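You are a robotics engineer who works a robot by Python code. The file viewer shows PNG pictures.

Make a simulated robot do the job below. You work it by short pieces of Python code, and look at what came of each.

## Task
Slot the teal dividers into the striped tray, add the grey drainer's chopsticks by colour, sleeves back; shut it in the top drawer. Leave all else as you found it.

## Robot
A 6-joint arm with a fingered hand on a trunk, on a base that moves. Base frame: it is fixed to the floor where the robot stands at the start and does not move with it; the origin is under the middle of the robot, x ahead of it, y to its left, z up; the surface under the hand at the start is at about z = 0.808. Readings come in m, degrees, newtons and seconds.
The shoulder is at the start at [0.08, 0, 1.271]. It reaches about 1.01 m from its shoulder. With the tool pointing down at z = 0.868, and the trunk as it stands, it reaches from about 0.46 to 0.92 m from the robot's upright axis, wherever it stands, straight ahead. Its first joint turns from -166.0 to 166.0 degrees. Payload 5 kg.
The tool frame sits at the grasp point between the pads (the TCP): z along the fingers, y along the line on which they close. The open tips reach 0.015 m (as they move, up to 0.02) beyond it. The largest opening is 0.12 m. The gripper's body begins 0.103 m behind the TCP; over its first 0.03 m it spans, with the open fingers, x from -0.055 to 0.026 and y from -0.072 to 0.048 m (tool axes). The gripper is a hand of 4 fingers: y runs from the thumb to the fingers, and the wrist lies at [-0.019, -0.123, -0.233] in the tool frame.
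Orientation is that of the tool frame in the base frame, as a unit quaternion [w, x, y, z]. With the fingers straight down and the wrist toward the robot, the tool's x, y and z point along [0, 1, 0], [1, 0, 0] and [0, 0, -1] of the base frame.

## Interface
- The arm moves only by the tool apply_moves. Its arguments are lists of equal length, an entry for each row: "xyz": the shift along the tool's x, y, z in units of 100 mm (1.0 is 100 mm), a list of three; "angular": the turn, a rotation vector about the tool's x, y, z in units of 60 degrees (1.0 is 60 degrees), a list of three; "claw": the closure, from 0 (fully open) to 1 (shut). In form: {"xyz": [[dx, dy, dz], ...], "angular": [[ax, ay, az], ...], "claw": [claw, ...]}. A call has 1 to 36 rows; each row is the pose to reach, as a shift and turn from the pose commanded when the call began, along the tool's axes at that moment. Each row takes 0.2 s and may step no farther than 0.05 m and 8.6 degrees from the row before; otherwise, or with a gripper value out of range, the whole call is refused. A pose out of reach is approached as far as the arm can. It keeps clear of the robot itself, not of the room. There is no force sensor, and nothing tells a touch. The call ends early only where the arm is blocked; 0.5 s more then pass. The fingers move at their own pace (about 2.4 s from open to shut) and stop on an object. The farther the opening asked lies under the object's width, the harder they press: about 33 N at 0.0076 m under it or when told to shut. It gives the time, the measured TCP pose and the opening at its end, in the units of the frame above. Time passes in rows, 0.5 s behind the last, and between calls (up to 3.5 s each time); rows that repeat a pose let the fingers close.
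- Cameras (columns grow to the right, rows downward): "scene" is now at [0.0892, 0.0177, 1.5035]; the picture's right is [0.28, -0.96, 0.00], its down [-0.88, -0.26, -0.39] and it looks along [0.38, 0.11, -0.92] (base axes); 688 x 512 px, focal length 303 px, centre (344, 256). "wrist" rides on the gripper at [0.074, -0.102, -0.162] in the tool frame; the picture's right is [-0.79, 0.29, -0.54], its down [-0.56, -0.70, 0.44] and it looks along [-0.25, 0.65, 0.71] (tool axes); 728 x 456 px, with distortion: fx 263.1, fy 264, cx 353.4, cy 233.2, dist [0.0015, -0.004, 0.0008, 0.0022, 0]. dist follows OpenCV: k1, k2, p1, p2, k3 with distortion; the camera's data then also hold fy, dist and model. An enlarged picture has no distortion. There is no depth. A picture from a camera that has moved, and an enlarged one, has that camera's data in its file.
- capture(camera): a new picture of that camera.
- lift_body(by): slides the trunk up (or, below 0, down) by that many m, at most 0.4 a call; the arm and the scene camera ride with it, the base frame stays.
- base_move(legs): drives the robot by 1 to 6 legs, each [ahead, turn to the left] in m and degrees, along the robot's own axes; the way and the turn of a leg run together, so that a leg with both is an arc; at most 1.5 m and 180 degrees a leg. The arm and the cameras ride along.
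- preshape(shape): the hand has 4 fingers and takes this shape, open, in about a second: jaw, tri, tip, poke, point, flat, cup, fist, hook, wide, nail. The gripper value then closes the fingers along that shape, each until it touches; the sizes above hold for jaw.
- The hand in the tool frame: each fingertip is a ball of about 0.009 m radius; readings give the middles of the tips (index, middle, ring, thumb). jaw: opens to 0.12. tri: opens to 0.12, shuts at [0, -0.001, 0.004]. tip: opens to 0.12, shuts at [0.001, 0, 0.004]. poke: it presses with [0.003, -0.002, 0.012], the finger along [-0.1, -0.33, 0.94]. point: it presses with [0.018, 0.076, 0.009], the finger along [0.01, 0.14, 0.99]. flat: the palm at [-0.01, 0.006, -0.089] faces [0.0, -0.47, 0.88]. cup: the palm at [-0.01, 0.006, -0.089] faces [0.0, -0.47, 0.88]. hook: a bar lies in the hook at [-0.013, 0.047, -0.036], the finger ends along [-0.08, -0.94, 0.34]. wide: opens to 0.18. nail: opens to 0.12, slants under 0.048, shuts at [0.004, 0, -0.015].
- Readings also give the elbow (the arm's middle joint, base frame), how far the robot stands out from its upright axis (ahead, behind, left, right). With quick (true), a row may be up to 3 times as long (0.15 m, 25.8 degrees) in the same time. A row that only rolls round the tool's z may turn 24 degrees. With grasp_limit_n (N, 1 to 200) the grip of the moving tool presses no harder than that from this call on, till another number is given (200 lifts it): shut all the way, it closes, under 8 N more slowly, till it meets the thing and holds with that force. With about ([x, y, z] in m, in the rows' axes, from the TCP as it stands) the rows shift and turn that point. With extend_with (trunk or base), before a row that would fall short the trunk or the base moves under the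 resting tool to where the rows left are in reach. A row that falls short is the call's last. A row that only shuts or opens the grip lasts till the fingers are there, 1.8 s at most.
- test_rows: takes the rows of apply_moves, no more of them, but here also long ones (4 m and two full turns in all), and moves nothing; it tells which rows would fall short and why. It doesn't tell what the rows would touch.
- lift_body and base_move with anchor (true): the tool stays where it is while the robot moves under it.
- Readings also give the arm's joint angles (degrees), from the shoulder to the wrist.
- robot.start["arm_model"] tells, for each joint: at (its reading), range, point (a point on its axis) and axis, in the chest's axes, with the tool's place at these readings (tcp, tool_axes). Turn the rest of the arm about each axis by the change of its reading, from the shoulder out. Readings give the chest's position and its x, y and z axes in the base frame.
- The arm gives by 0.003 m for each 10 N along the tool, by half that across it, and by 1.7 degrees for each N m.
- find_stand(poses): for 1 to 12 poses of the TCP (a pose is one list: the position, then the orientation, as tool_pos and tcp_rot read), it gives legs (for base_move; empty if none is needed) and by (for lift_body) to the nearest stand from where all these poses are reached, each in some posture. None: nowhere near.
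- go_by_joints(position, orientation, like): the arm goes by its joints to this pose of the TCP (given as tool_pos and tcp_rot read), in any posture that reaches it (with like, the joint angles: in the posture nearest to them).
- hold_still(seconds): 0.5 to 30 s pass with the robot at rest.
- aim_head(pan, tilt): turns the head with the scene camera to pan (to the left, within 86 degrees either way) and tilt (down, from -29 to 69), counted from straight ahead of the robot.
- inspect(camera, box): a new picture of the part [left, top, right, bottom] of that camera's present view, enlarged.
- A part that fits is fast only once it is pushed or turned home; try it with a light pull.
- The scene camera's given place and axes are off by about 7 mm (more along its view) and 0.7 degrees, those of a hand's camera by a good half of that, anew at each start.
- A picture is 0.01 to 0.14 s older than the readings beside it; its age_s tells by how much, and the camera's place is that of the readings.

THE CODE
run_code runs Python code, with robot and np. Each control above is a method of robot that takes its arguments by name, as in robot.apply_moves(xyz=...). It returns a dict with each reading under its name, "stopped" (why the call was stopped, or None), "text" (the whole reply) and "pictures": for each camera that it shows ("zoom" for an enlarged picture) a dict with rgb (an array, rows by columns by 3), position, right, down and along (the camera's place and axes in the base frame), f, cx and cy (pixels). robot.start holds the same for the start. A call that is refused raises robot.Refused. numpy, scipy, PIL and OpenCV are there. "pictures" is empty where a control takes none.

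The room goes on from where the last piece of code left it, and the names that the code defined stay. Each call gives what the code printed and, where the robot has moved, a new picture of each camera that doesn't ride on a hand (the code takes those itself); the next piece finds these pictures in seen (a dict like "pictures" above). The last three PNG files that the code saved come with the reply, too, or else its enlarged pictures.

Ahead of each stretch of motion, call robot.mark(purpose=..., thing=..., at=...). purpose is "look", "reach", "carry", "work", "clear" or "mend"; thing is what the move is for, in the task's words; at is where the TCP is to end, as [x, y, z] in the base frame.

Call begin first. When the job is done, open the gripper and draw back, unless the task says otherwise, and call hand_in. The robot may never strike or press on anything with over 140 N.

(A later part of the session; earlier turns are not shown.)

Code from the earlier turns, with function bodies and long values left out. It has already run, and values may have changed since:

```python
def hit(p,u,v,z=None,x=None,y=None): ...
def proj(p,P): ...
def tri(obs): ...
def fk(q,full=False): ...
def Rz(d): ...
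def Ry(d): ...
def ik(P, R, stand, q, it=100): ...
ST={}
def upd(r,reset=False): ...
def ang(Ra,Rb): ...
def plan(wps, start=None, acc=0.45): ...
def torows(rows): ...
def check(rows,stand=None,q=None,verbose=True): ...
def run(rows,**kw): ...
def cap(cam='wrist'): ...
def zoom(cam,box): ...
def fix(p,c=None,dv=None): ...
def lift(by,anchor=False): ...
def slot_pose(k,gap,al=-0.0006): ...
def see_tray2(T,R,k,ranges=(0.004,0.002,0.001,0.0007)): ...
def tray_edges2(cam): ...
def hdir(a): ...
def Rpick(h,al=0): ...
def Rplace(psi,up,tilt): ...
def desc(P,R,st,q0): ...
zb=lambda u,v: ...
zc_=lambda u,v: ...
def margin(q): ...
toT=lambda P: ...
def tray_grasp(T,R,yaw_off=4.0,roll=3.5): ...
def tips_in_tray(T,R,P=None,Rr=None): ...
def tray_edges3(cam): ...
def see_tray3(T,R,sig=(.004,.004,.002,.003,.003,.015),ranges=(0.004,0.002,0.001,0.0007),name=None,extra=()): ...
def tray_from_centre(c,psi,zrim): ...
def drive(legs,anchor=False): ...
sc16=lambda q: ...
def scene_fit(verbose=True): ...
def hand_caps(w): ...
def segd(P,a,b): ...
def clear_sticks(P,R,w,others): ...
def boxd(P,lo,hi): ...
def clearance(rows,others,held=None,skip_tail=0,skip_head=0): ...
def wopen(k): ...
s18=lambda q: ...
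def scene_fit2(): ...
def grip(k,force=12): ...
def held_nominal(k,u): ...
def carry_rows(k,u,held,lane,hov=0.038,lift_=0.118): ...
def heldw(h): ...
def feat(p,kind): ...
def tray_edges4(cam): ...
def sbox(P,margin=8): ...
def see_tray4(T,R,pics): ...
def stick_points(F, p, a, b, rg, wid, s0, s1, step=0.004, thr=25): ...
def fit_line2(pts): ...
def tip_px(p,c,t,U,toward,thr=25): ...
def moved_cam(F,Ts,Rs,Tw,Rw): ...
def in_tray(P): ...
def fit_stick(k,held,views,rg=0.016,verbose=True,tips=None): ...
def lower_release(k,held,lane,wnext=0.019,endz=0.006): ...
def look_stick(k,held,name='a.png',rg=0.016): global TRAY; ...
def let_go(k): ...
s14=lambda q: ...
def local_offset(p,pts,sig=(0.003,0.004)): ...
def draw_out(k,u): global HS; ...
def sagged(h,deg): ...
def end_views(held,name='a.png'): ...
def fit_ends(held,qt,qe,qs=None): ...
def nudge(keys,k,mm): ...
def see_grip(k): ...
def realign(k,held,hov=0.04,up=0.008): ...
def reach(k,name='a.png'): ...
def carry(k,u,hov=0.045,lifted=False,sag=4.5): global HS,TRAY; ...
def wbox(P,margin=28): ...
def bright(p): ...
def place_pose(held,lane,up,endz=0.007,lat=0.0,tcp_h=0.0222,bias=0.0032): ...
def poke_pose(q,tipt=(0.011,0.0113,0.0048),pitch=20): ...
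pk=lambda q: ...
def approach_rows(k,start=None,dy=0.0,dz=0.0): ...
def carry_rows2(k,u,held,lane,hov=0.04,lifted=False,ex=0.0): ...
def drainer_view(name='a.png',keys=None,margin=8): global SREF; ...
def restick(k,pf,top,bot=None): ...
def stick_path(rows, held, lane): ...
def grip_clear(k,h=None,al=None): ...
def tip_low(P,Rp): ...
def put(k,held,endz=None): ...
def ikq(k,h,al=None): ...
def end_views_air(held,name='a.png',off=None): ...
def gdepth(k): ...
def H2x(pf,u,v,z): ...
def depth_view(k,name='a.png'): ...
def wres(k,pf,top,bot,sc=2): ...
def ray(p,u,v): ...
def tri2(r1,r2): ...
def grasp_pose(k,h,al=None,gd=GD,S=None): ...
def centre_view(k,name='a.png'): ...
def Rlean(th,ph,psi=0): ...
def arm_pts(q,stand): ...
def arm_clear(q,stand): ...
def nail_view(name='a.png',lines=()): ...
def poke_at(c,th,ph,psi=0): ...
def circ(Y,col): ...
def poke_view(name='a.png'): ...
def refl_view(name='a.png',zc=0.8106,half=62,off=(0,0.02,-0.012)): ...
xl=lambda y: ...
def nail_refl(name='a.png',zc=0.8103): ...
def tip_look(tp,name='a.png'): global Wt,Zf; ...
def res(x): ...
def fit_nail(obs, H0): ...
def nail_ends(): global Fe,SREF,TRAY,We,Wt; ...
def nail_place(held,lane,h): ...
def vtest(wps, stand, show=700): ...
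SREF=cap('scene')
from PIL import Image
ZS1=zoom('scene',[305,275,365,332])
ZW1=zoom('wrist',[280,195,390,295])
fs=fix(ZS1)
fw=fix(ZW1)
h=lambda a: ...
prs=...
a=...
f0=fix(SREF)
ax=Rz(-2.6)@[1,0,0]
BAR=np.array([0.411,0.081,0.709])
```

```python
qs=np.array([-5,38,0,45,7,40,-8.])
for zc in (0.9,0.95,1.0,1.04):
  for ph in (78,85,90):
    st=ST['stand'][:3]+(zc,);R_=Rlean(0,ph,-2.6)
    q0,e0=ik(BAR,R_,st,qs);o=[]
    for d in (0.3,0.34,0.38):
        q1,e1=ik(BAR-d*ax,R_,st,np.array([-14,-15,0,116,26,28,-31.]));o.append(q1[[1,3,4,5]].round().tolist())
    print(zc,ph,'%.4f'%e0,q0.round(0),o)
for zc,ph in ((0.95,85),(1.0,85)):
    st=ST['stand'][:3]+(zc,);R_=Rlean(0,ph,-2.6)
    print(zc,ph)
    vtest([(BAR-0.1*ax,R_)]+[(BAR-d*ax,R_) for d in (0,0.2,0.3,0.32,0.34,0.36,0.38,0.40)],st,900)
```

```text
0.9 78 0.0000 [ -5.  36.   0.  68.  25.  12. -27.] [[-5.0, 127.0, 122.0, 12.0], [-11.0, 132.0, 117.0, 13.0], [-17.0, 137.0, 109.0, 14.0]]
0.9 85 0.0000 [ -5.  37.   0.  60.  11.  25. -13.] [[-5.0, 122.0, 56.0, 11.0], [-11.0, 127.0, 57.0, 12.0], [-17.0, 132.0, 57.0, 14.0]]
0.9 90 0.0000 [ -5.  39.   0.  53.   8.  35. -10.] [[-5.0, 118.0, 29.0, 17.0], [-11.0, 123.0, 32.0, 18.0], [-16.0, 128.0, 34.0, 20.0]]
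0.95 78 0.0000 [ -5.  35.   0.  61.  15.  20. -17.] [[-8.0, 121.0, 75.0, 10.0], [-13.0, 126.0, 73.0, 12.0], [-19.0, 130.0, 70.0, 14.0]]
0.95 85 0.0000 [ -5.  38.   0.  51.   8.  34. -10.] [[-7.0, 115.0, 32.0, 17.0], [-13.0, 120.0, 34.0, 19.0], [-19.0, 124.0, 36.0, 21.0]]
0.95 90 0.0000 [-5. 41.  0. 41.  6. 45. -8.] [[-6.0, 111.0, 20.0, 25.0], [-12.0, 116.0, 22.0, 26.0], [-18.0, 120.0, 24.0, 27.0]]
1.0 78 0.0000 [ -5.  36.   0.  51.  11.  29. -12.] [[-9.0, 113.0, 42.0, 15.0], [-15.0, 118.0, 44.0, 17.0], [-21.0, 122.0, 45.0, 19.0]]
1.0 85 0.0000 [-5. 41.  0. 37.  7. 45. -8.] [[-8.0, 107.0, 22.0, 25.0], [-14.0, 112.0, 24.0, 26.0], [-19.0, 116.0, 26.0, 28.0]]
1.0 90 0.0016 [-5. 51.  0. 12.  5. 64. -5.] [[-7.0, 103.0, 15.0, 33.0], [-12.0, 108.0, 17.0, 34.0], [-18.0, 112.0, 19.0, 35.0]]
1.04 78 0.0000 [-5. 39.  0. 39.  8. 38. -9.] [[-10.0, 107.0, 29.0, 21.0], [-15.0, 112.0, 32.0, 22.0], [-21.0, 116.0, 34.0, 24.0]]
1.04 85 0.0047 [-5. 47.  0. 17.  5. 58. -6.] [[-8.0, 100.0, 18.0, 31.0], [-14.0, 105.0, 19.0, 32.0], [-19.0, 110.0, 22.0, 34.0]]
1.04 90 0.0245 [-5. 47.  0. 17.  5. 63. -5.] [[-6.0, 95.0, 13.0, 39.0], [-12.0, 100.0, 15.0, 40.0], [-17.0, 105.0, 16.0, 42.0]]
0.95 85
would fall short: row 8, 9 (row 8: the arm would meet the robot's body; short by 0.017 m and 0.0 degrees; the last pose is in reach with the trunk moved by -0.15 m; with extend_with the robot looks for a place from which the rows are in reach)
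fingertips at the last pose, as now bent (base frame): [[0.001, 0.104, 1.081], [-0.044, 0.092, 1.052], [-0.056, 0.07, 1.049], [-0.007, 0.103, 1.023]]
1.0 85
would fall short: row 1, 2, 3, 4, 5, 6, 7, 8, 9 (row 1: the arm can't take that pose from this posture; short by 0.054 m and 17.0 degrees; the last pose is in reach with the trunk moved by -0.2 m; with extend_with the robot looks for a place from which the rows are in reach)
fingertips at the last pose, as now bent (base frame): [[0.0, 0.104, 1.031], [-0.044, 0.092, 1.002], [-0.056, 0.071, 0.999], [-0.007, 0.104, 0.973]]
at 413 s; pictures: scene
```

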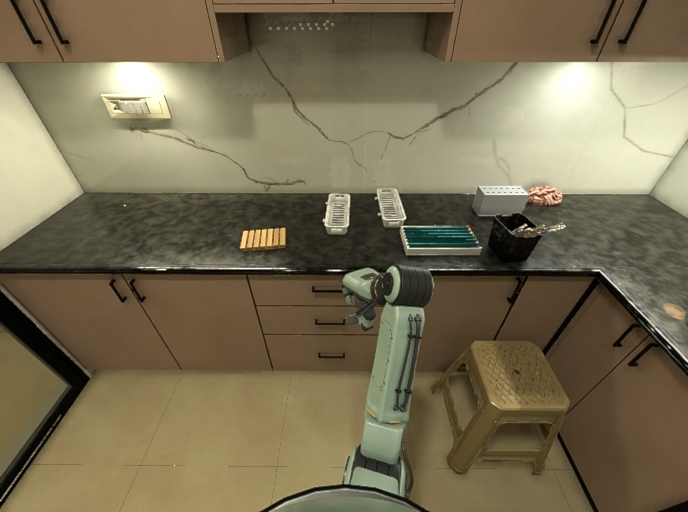

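```python
robot.mark(purpose='reach',thing='top drawer handle',at=[0.411,0.081,0.709])
r=robot.preshape(shape='wide');upd(r);ST['claw']=0.0
r=lift(-0.345)
print(r['stopped'],ST['stand'],ST['cp'],ST['p'],ST['q'],r['elbow'],r['gripper_width'])
cw=lambda w:1-w/0.18
RH=Rlean(0,85,-2.6)
PRE=BAR-0.065*ax
qpre,e=ik(PRE,RH,ST['stand'],np.array([-5,30,0,65,8,30,-10.]));print(qpre.round(1),e)
def fkw(q,stand=None):
    s=stand or ST['stand'];p,R_=fk(q);C=Rz(s[2]);return C@p+[s[0],s[1],s[3]],C@R_
def jrows(q1,p1,R1,n,c1,nc=None):
    q0,_=ik(ST['cp'],ST['cR'],ST['stand'],ST['q']);rows=[];c0=ST['claw'];nc=nc or n
    for i in range(1,n+1):
        t=i/n;s=0.5*(3*t*t-2*t**3)+0.5*(t-np.sin(2*np.pi*t)/(2*np.pi)*0.6)
        p,R_=fkw(q0+(q1-q0)*s);rows.append((p,R_,c0+(c1-c0)*min(1,i/nc)))
    rows[-1]=(np.array(p1),R1,c1);return rows
def steps(rows):
    P=[ST['cp']]+[x[0] for x in rows];Rs=[ST['cR']]+[x[1] for x in rows]
    return max(np.linalg.norm(a-b) for a,b in zip(P,P[1:])),max(ang(a,b) for a,b in zip(Rs,Rs[1:]))
rows=jrows(qpre,PRE,RH,17,cw(0.044),13);print(steps(rows));print(np.array([x[0] for x in rows]).round(3))
print(robot.test_rows(**torows(rows))['text'])
```

```text
t 418.2 pos [0.0766, -0.005, 0.6281] err mm [-0.3  1.5 -1.9] rot err [0.41 0.13 0.22] w 0.1797 q [14.8, 22.6, 0.0, 122.4, 27.6, -107.5, -22.4] stopped None
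None (-0.5284, 0.0439, -2.143362830941707, 0.9516) [ 0.0769 -0.0065  0.63  ] [ 0.0766 -0.005   0.6281] [  14.8   22.6    0.   122.4   27.6 -107.5  -22.4] [-0.2671, -0.0127, 0.5902] 0.1797
[ -5.8  25.5   0.   72.   12.4  25.2 -14.6] 4.497467821280637e-07
(np.float64(0.03645076837047584), 7.468628645161034)
[[ 0.087 -0.005  0.63 ]
 [ 0.104 -0.002  0.631]
 [ 0.128  0.001  0.633]
 [ 0.157  0.005  0.636]
 [ 0.191  0.01   0.639]
 [ 0.226  0.015  0.644]
 [ 0.262  0.019  0.651]
 [ 0.293  0.024  0.658]
 [ 0.319  0.03   0.667]
 [ 0.338  0.037  0.675]
 [ 0.35   0.045  0.684]
 [ 0.356  0.053  0.691]
 [ 0.357  0.062  0.697]
 [ 0.355  0.07   0.702]
 [ 0.351  0.076  0.705]
 [ 0.348  0.081  0.708]
 [ 0.346  0.084  0.709]]
every row is in reach
fingertips at the last pose, as now bent (base frame): [[0.336, 0.094, 0.806], [0.337, 0.072, 0.805], [0.331, 0.05, 0.807], [0.318, 0.088, 0.606]]
at 418 s; pictures: scene
```

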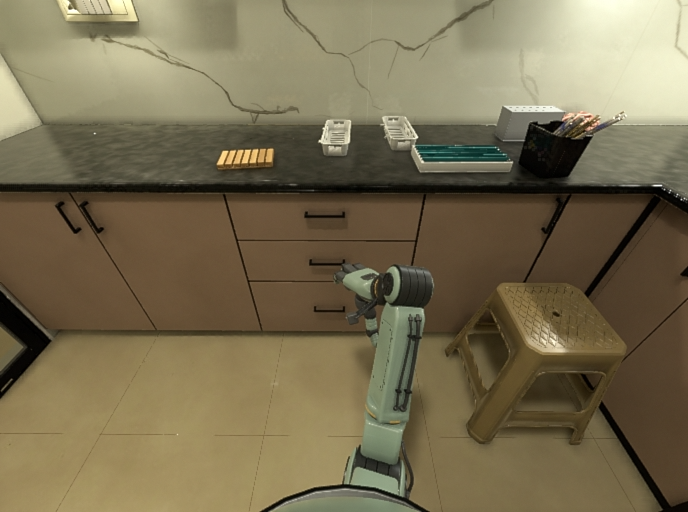

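```python
SREF=cap('scene');SREF['cam']='s'
ZS2=sbox([BAR+[0,0.07,0.02],BAR+[0,-0.08,-0.02]],6)
ZW2=wbox([BAR+[0,0.07,0.02],BAR+[0,-0.08,-0.02],BAR+[0.03,0.07,0.02]],10)
def up2(p,name,g=0.7):
    a=np.clip((p['rgb']/255.)**g*255,0,255).astype(np.uint8);Image.fromarray(a).resize((a.shape[1]*2,a.shape[0]*2),Image.BICUBIC).save(name)
up2(ZS2,'zs.png');up2(ZW2,'zw.png')
```

```text
at 418 s; pictures: zs.png, zw.png
```

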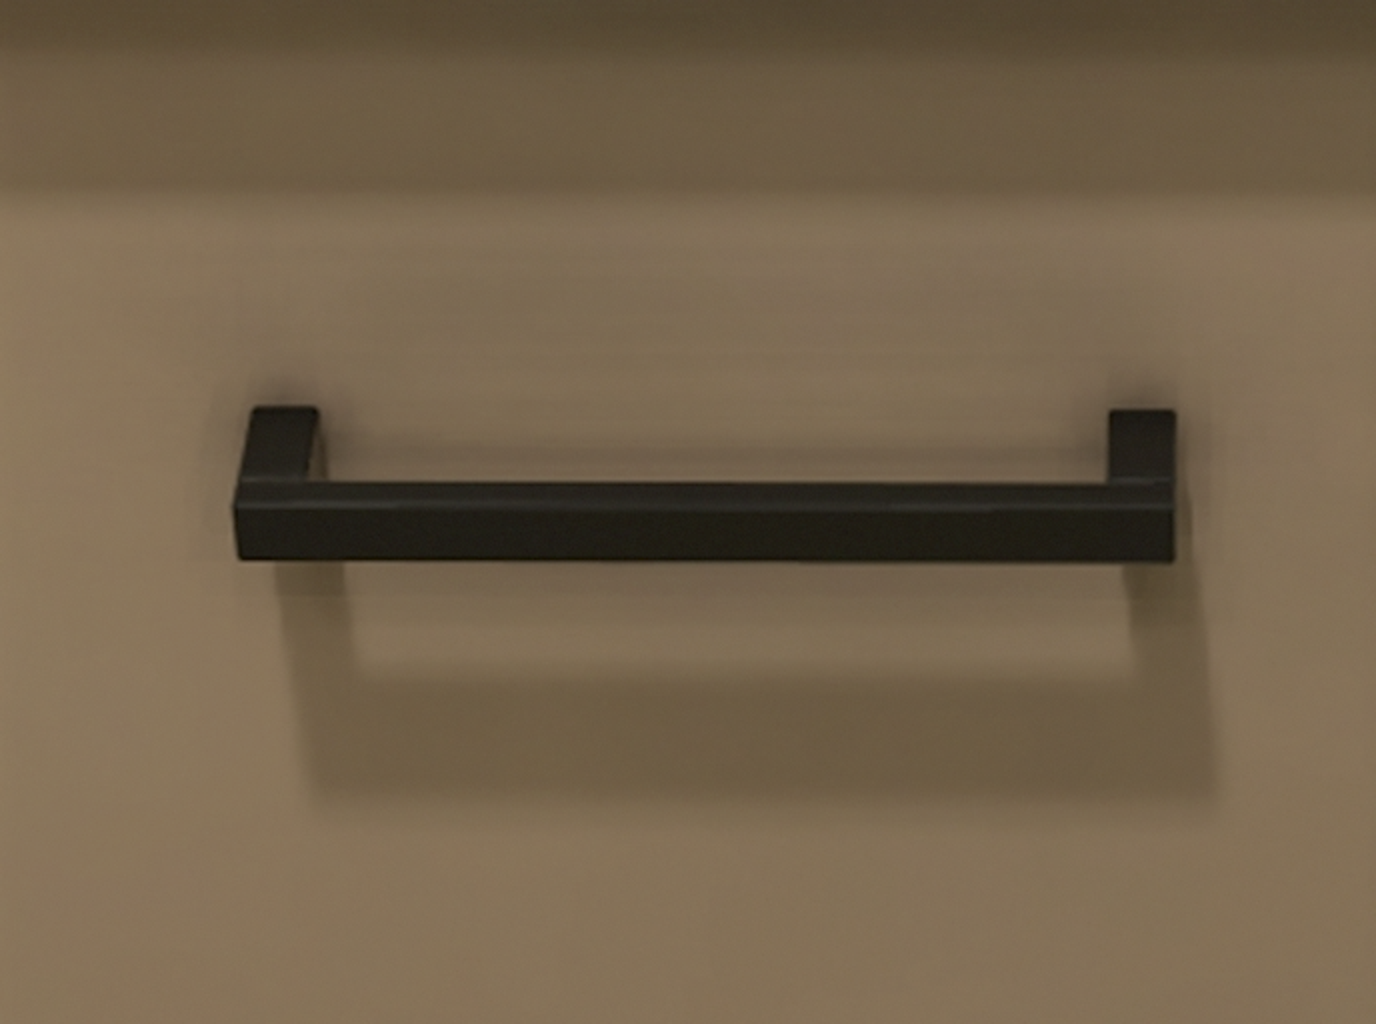

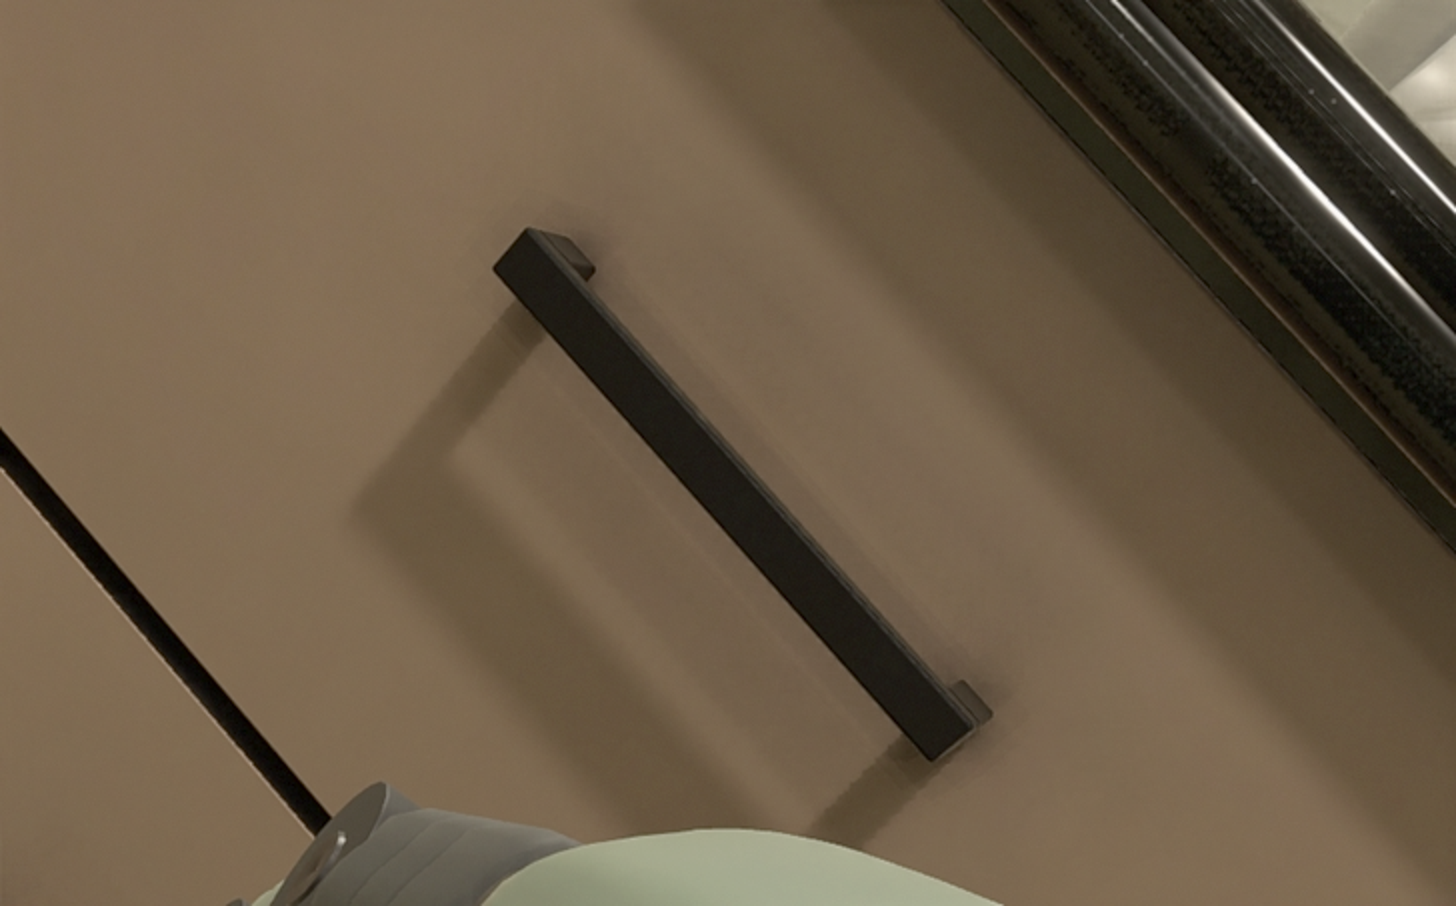

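```python
fs2=fix(ZS2);fw2=fix(ZW2)
O={'ftl':[(fs,(268,283)),(fw,(668,134)),(fs2,(234,506)),(fw2,(528,228))],
'fbl':[(fs,(271,312)),(fw,(651,152)),(fs2,(238,560)),(fw2,(493,268))],
'fbr':[(fw,(951,530)),(fs2,(1175,563)),(fw2,(931,762))],
'ftr':[(fs2,(1175,510)),(fw2,(971,730))],
'baseL':[(fs,(277,201)),(fw,(724,107)),(fs2,(252,406)),(fw2,(570,239))],
'baseRR':[(fs2,(1176,410)),(fw2,(994,714))]}
HP={}
for k,o in O.items():
    X,e=tri([(p,*h(a)) for p,a in o]);HP[k]=X;print(k,X.round(4),np.round(e,4))
print('bar top back edge',hit(fs2,*h((700,484)),z=HP['ftl'][2]),hit(fs2,*h((700,508)),z=HP['ftl'][2]))
print('counter underside',hit(fw2,*h((1200,268)),x=0.432),hit(fw2,*h((1230,262)),x=0.415))
# direction of the fronts from the long door tops
f0=fix(SREF)
Image.fromarray(SREF['rgb']).resize((1376,1024),Image.LANCZOS).save('s.png')
```

```text
ftl [0.4167 0.1402 0.708 ] [0.0005 0.0013 0.0008 0.0022]
fbl [0.4169 0.1404 0.699 ] [0.0004 0.0015 0.0008 0.0023]
fbr [0.4096 0.0093 0.7003] [0.0025 0.0008 0.0025]
ftr [0.4074 0.0082 0.7094] [0.0013 0.0013]
baseL [0.4418 0.1391 0.7086] [0.0009 0.0016 0.0006 0.003 ]
baseRR [0.4327 0.0071 0.7103] [0.0013 0.0013]
bar top back edge [0.4189 0.0757 0.708 ] [0.4125 0.0756 0.708 ]
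counter underside [0.432  0.0446 0.7795] [0.415 0.041 0.783]
at 418 s; pictures: s.png
```

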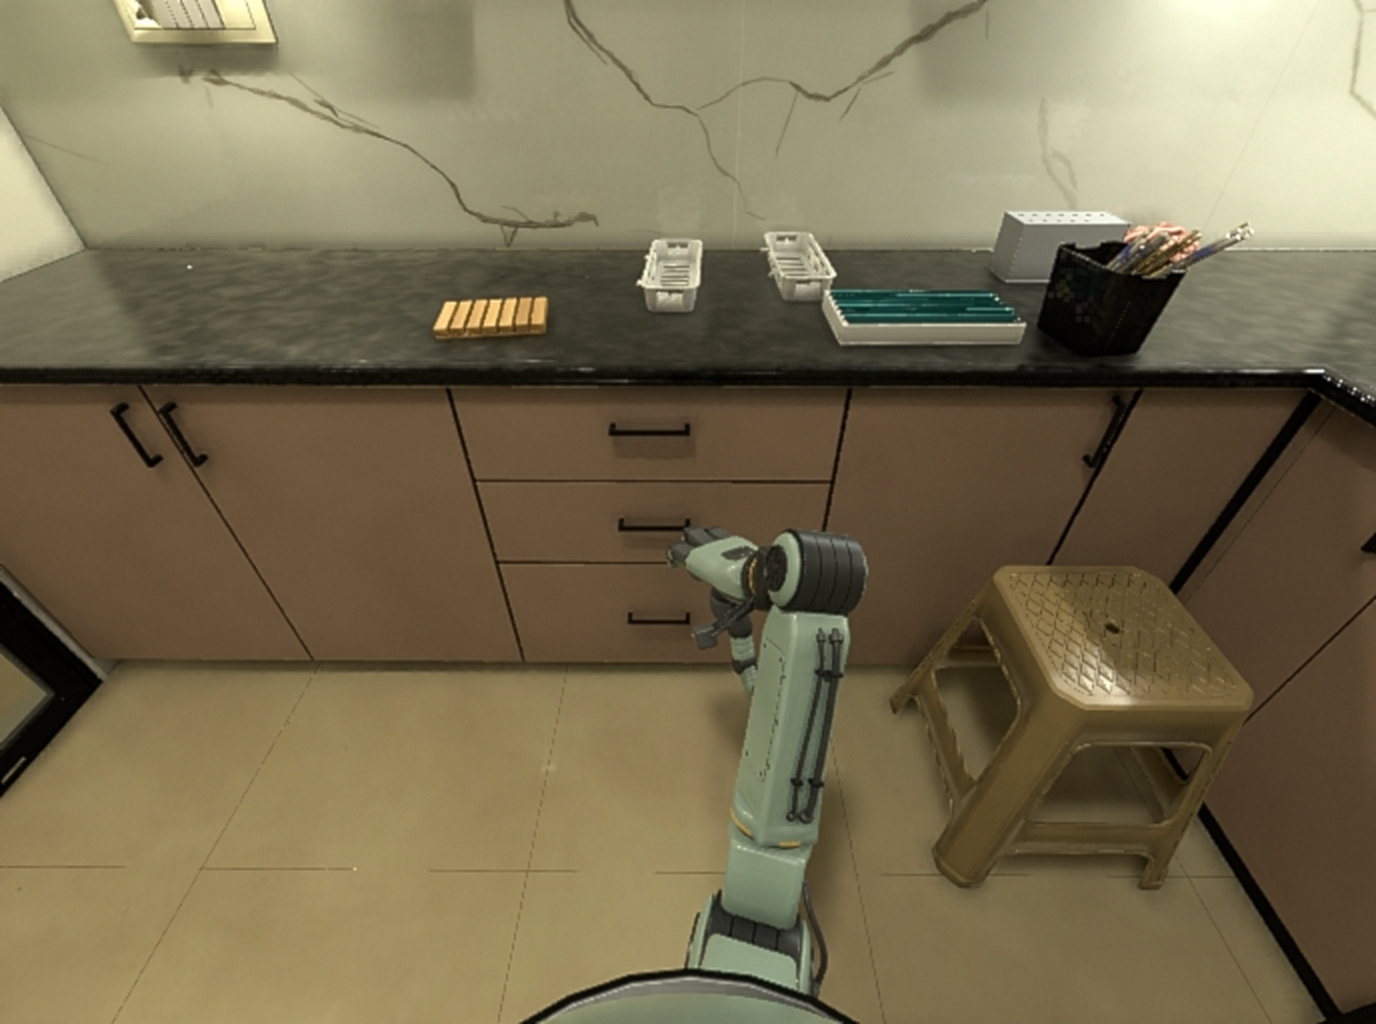

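```python
for a,b,z in (((474,480),(831,482),0.595),((130,659),(900,663),0.05),((60,385),(1280,388),0.78)):
    A_=H2x(f0,*a,z);B_=H2x(f0,*b,z);print(A_.round(3),B_.round(3),np.degrees(np.arctan2(-(A_-B_)[0],(A_-B_)[1])).round(2))
BAR=np.array([0.4163,0.082,0.704])
PRE=BAR-0.055*ax+[0,0,0.003]
qpre,e=ik(PRE,RH,ST['stand'],qpre)
rows=jrows(qpre,PRE,RH,16,cw(0.040),12);print(steps(rows))
t=robot.test_rows(**torows(rows))['text'];print(t)
if t.startswith('every row') and steps(rows)[1]<8.5:
    robot.mark(purpose='reach',thing='top drawer handle',at=BAR.tolist())
    r=run(rows);print(r['fingertips'])
    WB=cap('wrist');Image.fromarray(WB['rgb']).resize((1456,912),Image.LANCZOS).save('w.png')
```

```text
[0.449 0.388 0.595] [ 0.42  -0.235  0.595] -2.64
[0.514 1.33  0.05 ] [ 0.437 -0.482  0.05 ] -2.42
[0.468 0.989 0.78 ] [ 0.388 -0.894  0.78 ] -2.44
(np.float64(0.040482060503275234), 7.923802706282015)
every row is in reach
fingertips at the last pose, as now bent (base frame): [[0.351, 0.095, 0.803], [0.352, 0.073, 0.803], [0.346, 0.051, 0.804], [0.334, 0.089, 0.604]]
t 421.6 pos [0.3623, 0.0868, 0.702] err mm [ 0.9  2.3 -5. ] rot err [0.42 0.09 0.23] w 0.0411 q [-5.9, 28.4, 0.0, 66.3, 11.8, 27.8, -13.3] stopped None
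[[0.0082, 0.0298, 0.0048], [-0.0149, 0.0291, 0.0055], [-0.0344, 0.0303, 0.0004], [0.0009, -0.0301, 0.0033]]
at 422 s; pictures: scene, w.png
```

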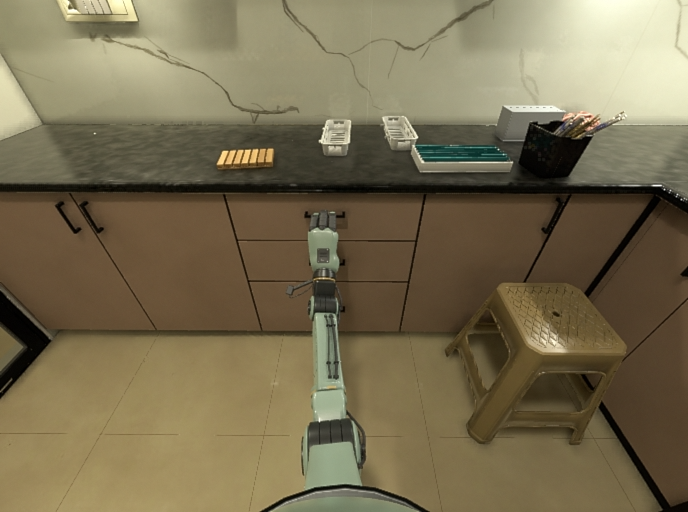

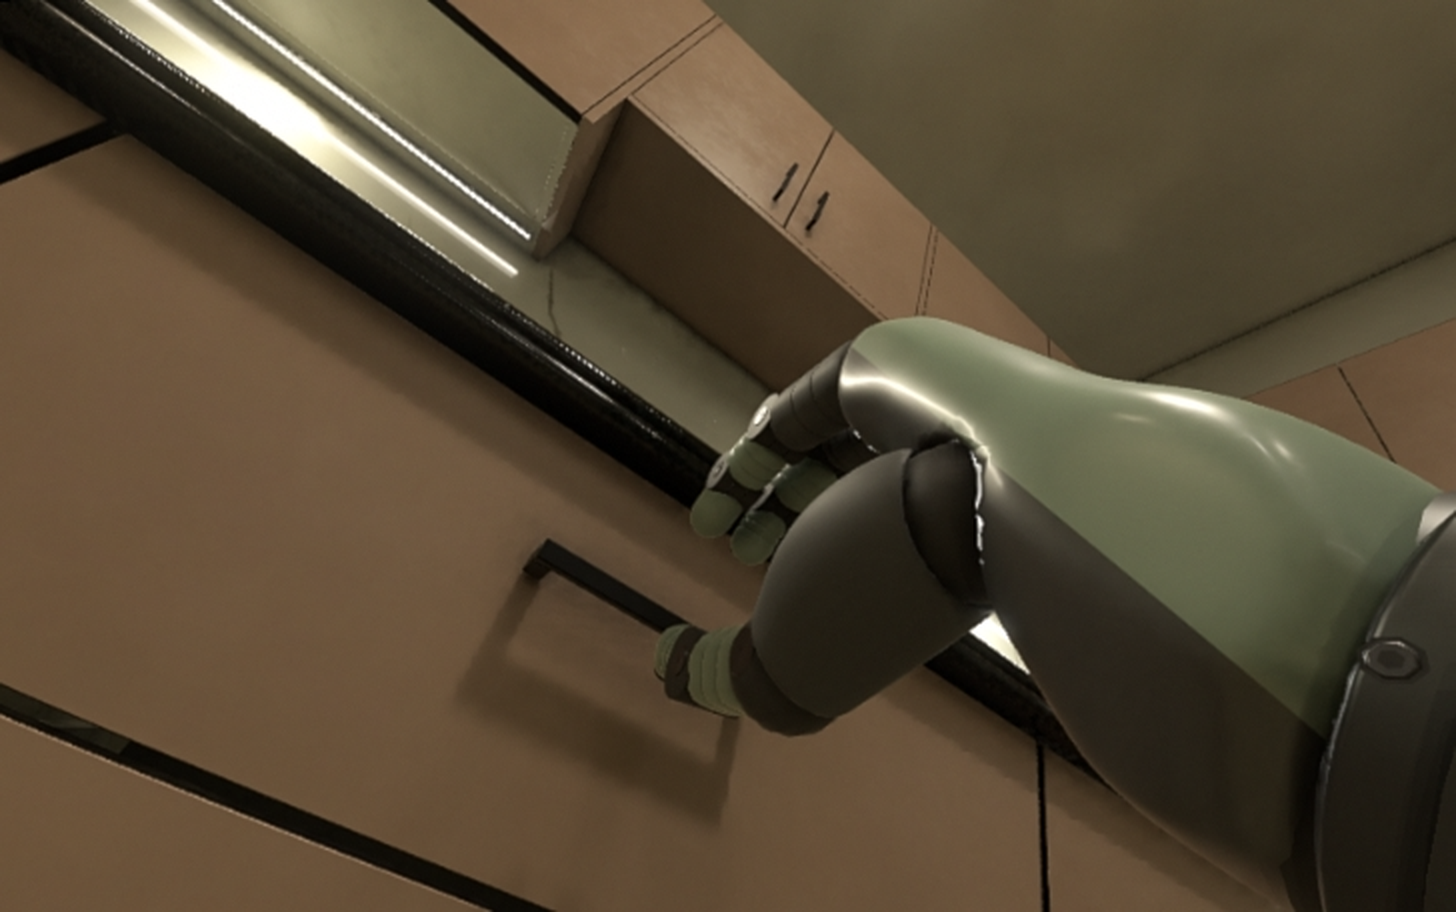

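```python
ZW3=zoom('wrist',[245,255,345,325]);up2(ZW3,'zw.png',0.55);fw3=fix(ZW3)
for k in HP: print(k,(proj(fw3,HP[k])[0]*2+0.5).round())
```

```text
ftl [514. 146.]
fbl [443. 257.]
fbr [1973. 1126.]
ftr [2032. 1016.]
baseL [419. 237.]
baseRR [1841. 1033.]
at 422 s; pictures: zw.png
```

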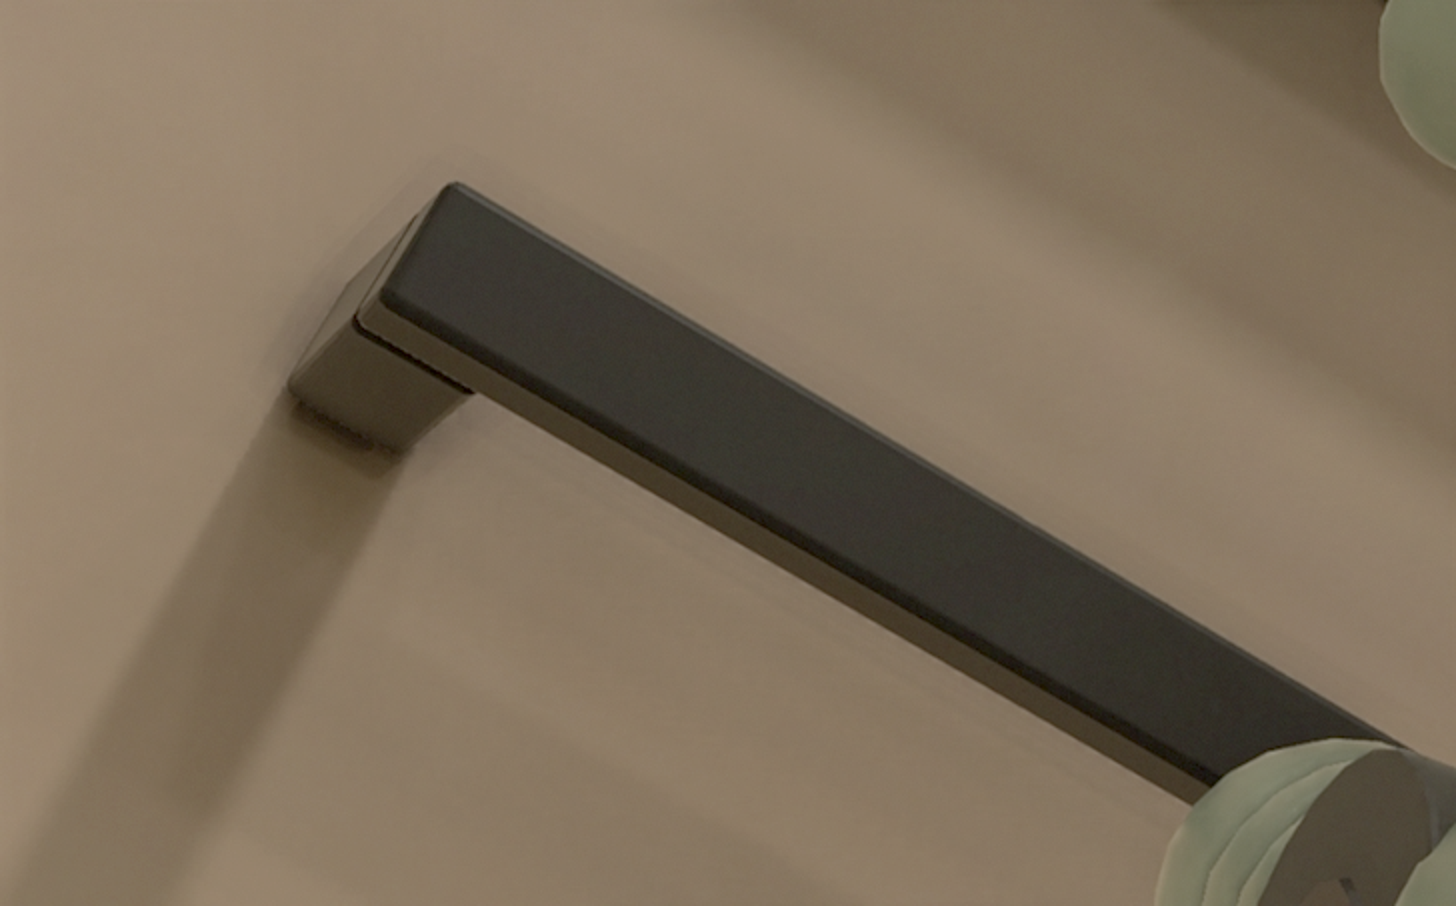

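```python
O['ftl'].append((fw3,(455,181)));O['fbl'].append((fw3,(378,296)));O['baseL'].append((fw3,(348,283)))
def triw(o):
    X0=tri([(p,*h(a)) for p,a in o])[0];A=np.zeros((3,3));b=np.zeros(3);rs=[]
    for p,a in o:
        o_,d=ray(p,*h(a));M=np.eye(3)-np.outer(d,d);w=1/(0.001+0.003*np.linalg.norm(X0-o_))**2;A+=w*M;b+=w*M@o_;rs.append((o_,M))
    X=np.linalg.solve(A,b);return X,np.round([np.linalg.norm(M@(X-o_)) for o_,M in rs],4)
for k in ('ftl','fbl','baseL'):
    X,e=triw(O[k]);print(k,X.round(4),e, 'wrist only',triw([o for o in O[k] if o[0] is not fs and o[0] is not fs2]))
print(ST['p'],ST['cp'])
```

```text
ftl [0.4211 0.1412 0.7059] [0.0018 0.0015 0.0011 0.0028 0.0007] wrist only (array([0.422 , 0.1412, 0.7062]), array([0.0022, 0.0024, 0.0005]))
fbl [0.4216 0.1415 0.6965] [0.0021 0.0017 0.001  0.0029 0.0007] wrist only (array([0.4226, 0.1415, 0.6968]), array([0.0023, 0.0025, 0.0005]))
baseL [0.4476 0.1403 0.7056] [0.0025 0.0021 0.0006 0.0037 0.0009] wrist only (array([0.4487, 0.1403, 0.7059]), array([0.0029, 0.0032, 0.0007]))
[0.3623 0.0868 0.702 ] [0.3614 0.0845 0.707 ]
at 422 s; pictures: none, as the robot has not moved
```

```python
ax=Rz(-2.55)@[1,0,0]
GH=np.array([0.4215,0.0805,0.7064])
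rows=plan([(GH,RH,cw(0.028),0.4)])
rows+=[(GH,RH,cw(0.028))]+[(GH,RH,1.0)]
robot.mark(purpose='reach',thing='top drawer handle',at=GH.tolist())
r=run(rows,grasp_limit_n=30);print(r['fingertips'])
Z=zoom('wrist',[230,230,420,360]);up2(Z,'zw.png',0.6)
```

```text
t 424.4 pos [0.423, 0.0834, 0.7013] err mm [ 1.5  2.9 -5.1] rot err [0.36 0.38 0.06] w 0.0021 q [-5.1, 40.4, 0.0, 45.1, 7.9, 36.6, -9.0] stopped None
[[0.0081, 0.0074, 0.005], [-0.0141, 0.0079, 0.0045], [-0.0366, 0.0105, 0.0003], [0.0002, -0.0145, 0.0026]]
at 424 s; pictures: scene, zw.png
```

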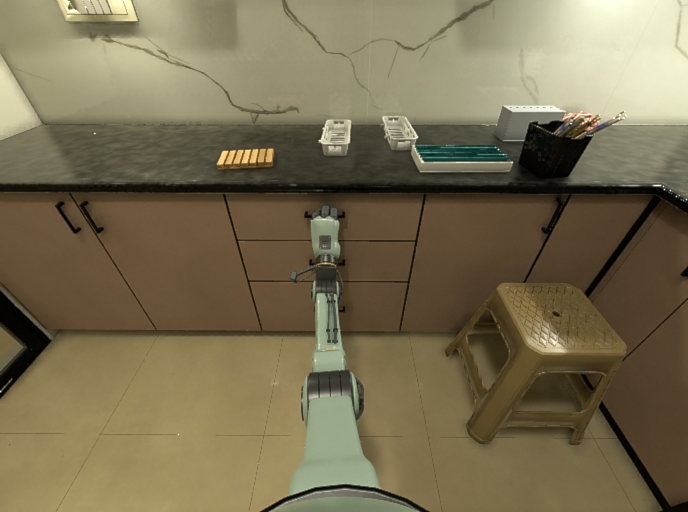

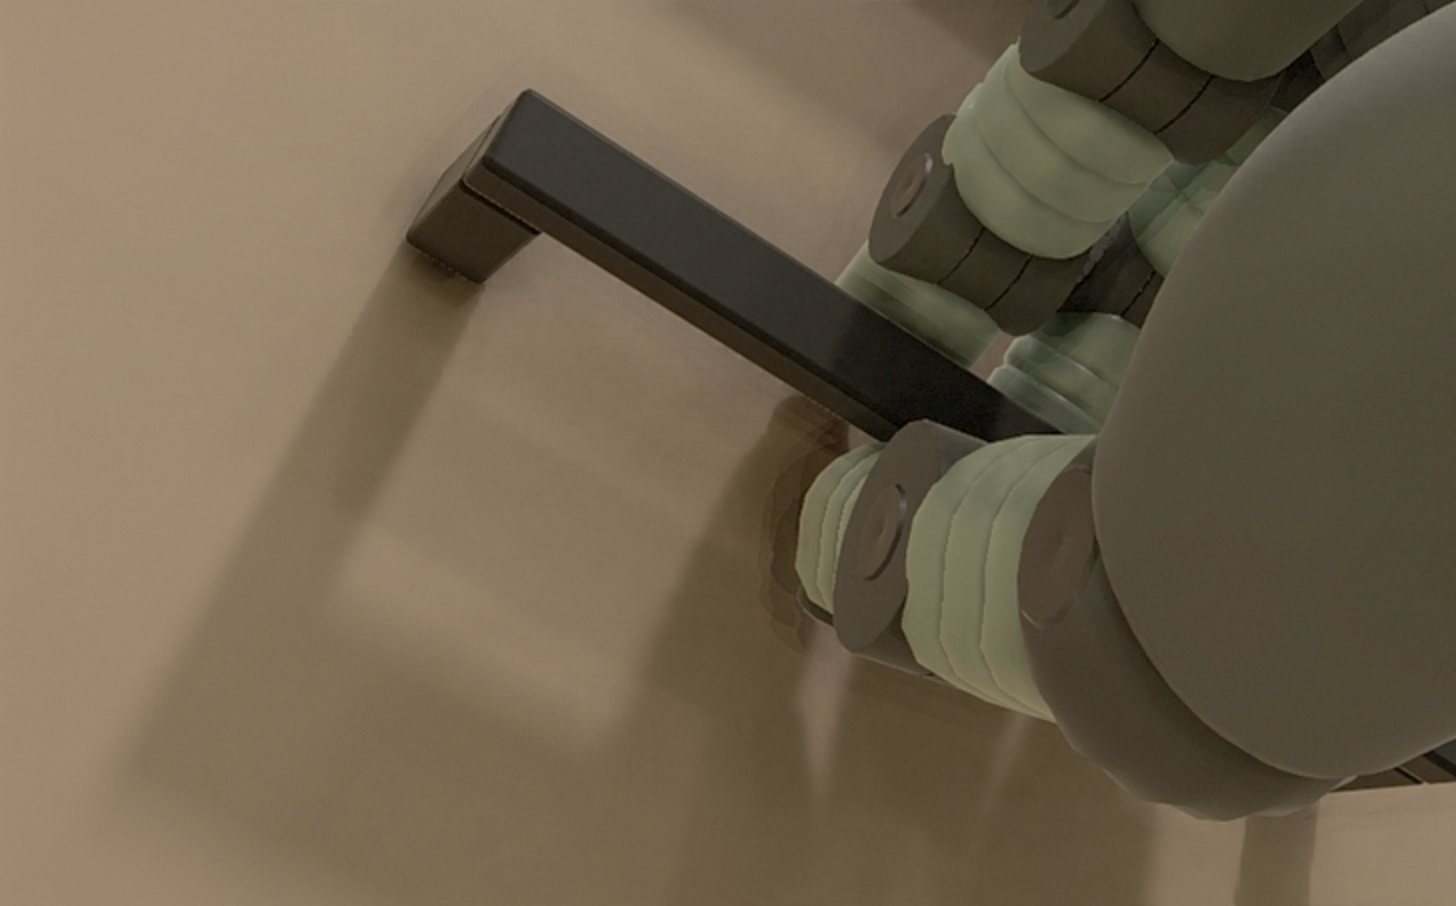

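```python
fw4=fix(Z)
o=[(fw3,(455,181)),(fw4,(527,88)),(fw2,(528,228)),(fw,(668,134))];X,e=triw(o);print(X.round(4),e,'in tool',(ST['R'].T@(X-ST['p'])).round(4))
def pullpt(d): return GH-d*ax+np.array([0,0.0012,-0.004])*min(d/0.36,1.1)
robot.mark(purpose='work',thing='top drawer',at=pullpt(0.35).tolist())
rows=plan([(pullpt(0.25),RH,1.0,0.55)],acc=0.12);print(len(rows))
t=robot.test_rows(**torows(rows))['text'];print(t[:200])
r=run(rows);print(r['fingertips'])
Z=zoom('wrist',[230,230,420,360]);up2(Z,'zw.png',0.6)
S_=cap('scene');Image.fromarray(S_['rgb']).resize((1376,1024),Image.LANCZOS).save('s.png')
```

```text
[0.4222 0.1416 0.7062] [0.0003 0.0005 0.0026 0.0022] in tool [ 0.0581  0.0042 -0.0038]
14
every row is in reach
fingertips at the last pose, as now bent (base frame): [[0.178, 0.102, 0.707], [0.176, 0.08, 0.708], [0.171, 0.058, 0.71], [0.174, 0.094, 0.686]]
t 427.7 pos [0.1726, 0.0949, 0.7008] err mm [ 0.9  2.4 -2.8] rot err [0.44 0.21 0.8 ] w 0.0 q [-8.6, 0.7, 0.0, 104.8, 24.2, 18.0, -27.1] stopped None
[[0.0077, 0.005, 0.0044], [-0.014, 0.0042, 0.0029], [-0.035, 0.0075, -0.0007], [-0.0004, -0.0099, 0.0023]]
at 428 s; pictures: scene, zw.png, s.png
```

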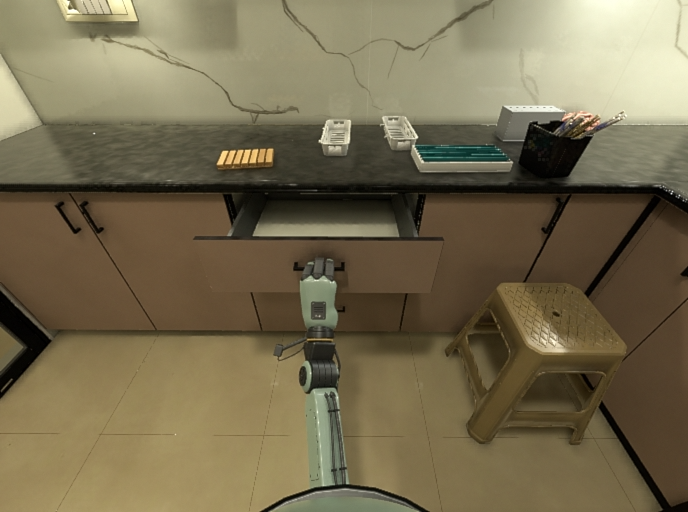

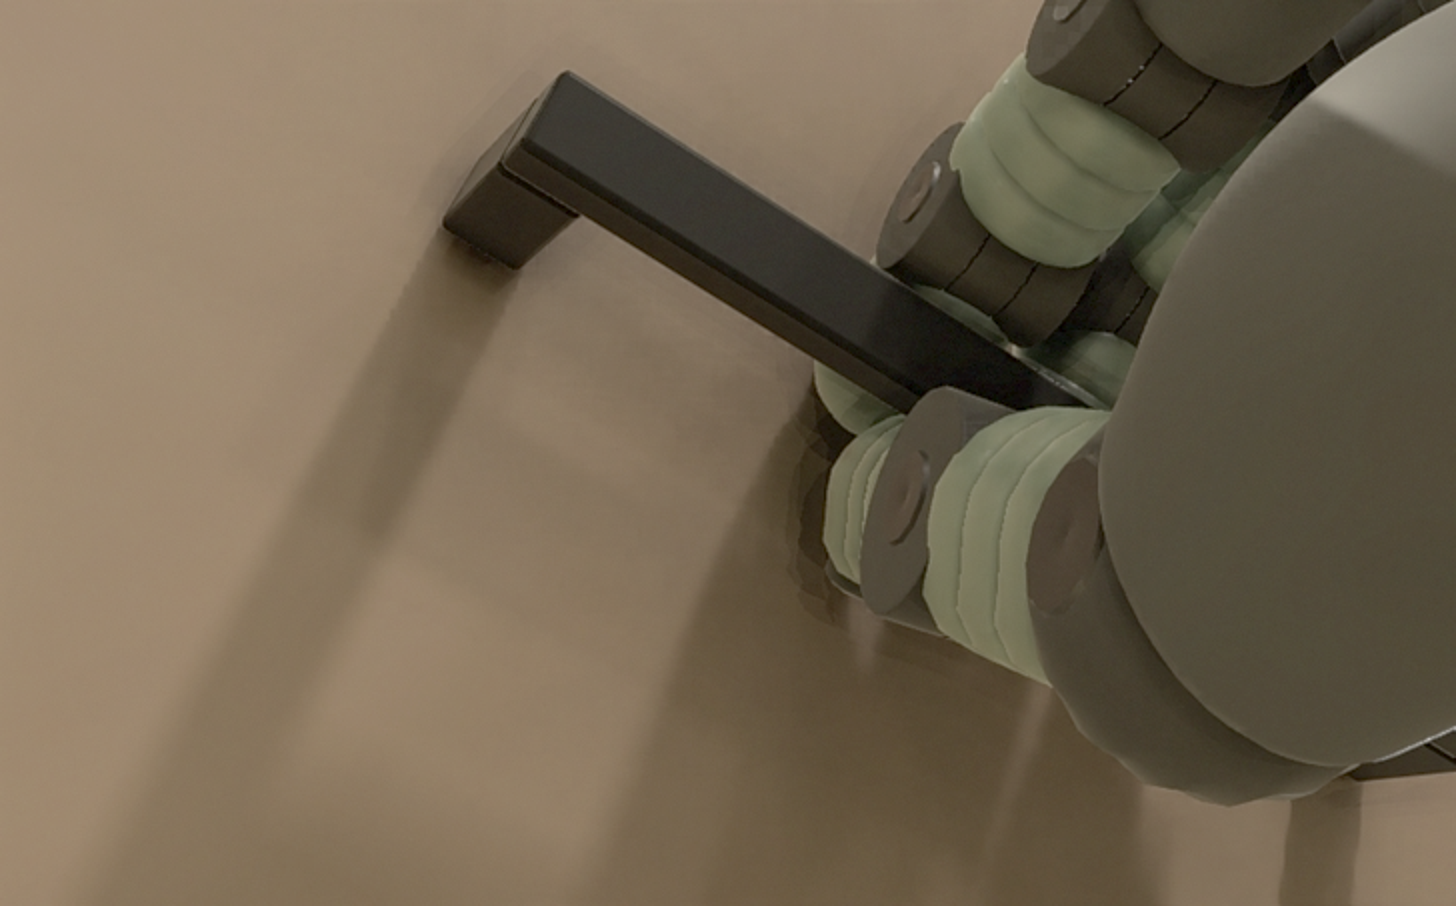

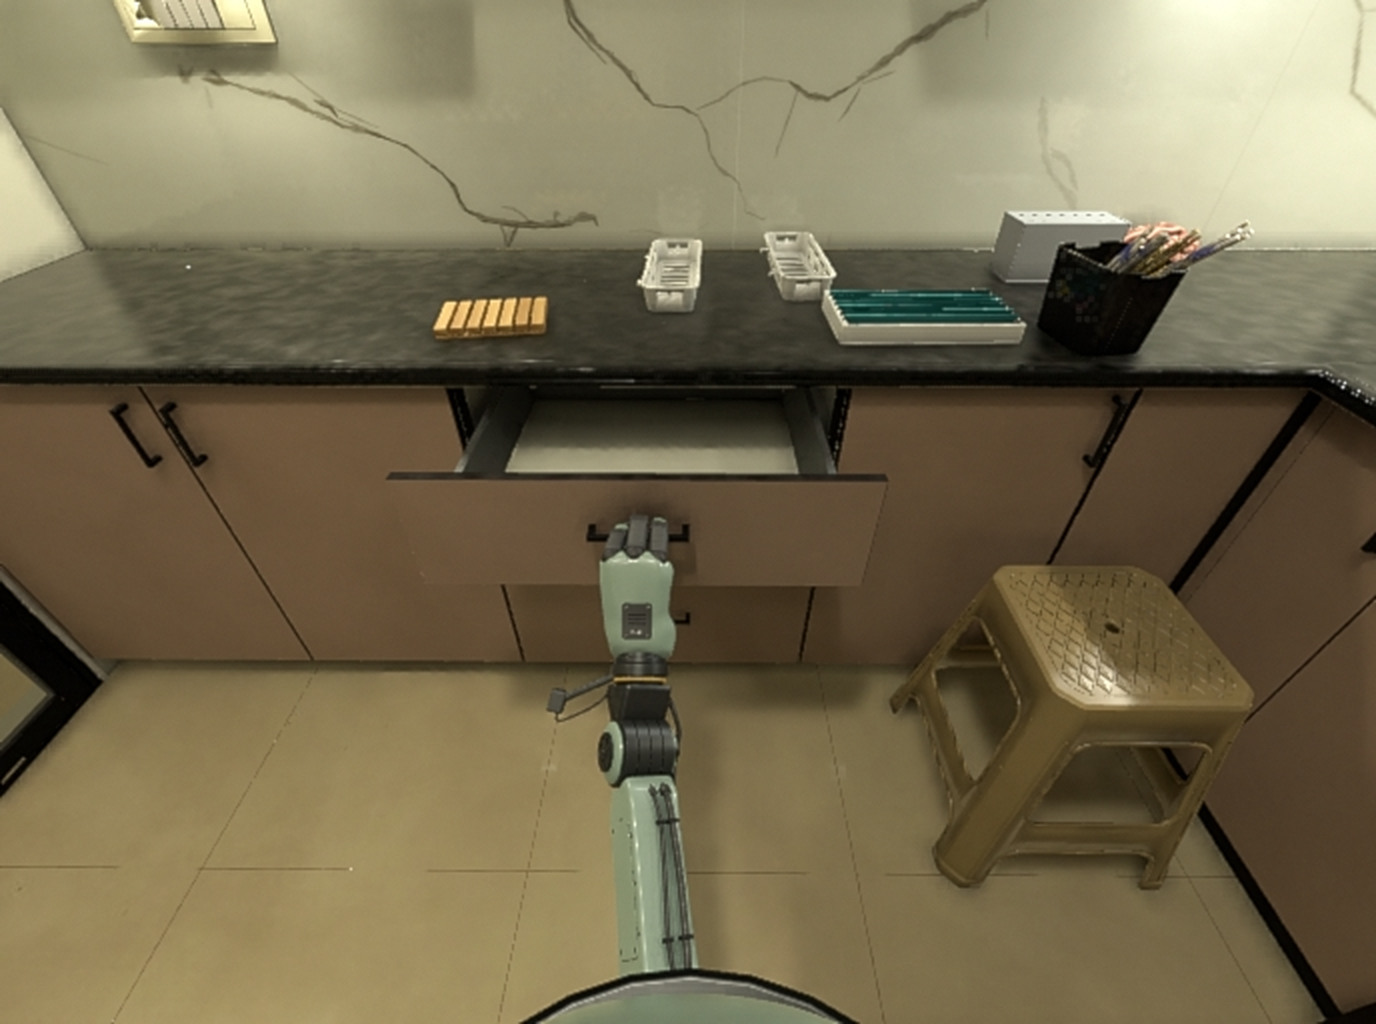

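```python
ZD=zoom('scene',[210,180,330,260]);ZD['cam']='s';up2(ZD,'zs.png',0.55)
ZD2=zoom('scene',[335,180,455,260]);ZD2['cam']='s';up2(ZD2,'zs2.png',0.55)
```

```text
at 428 s; pictures: zs.png, zs2.png
```

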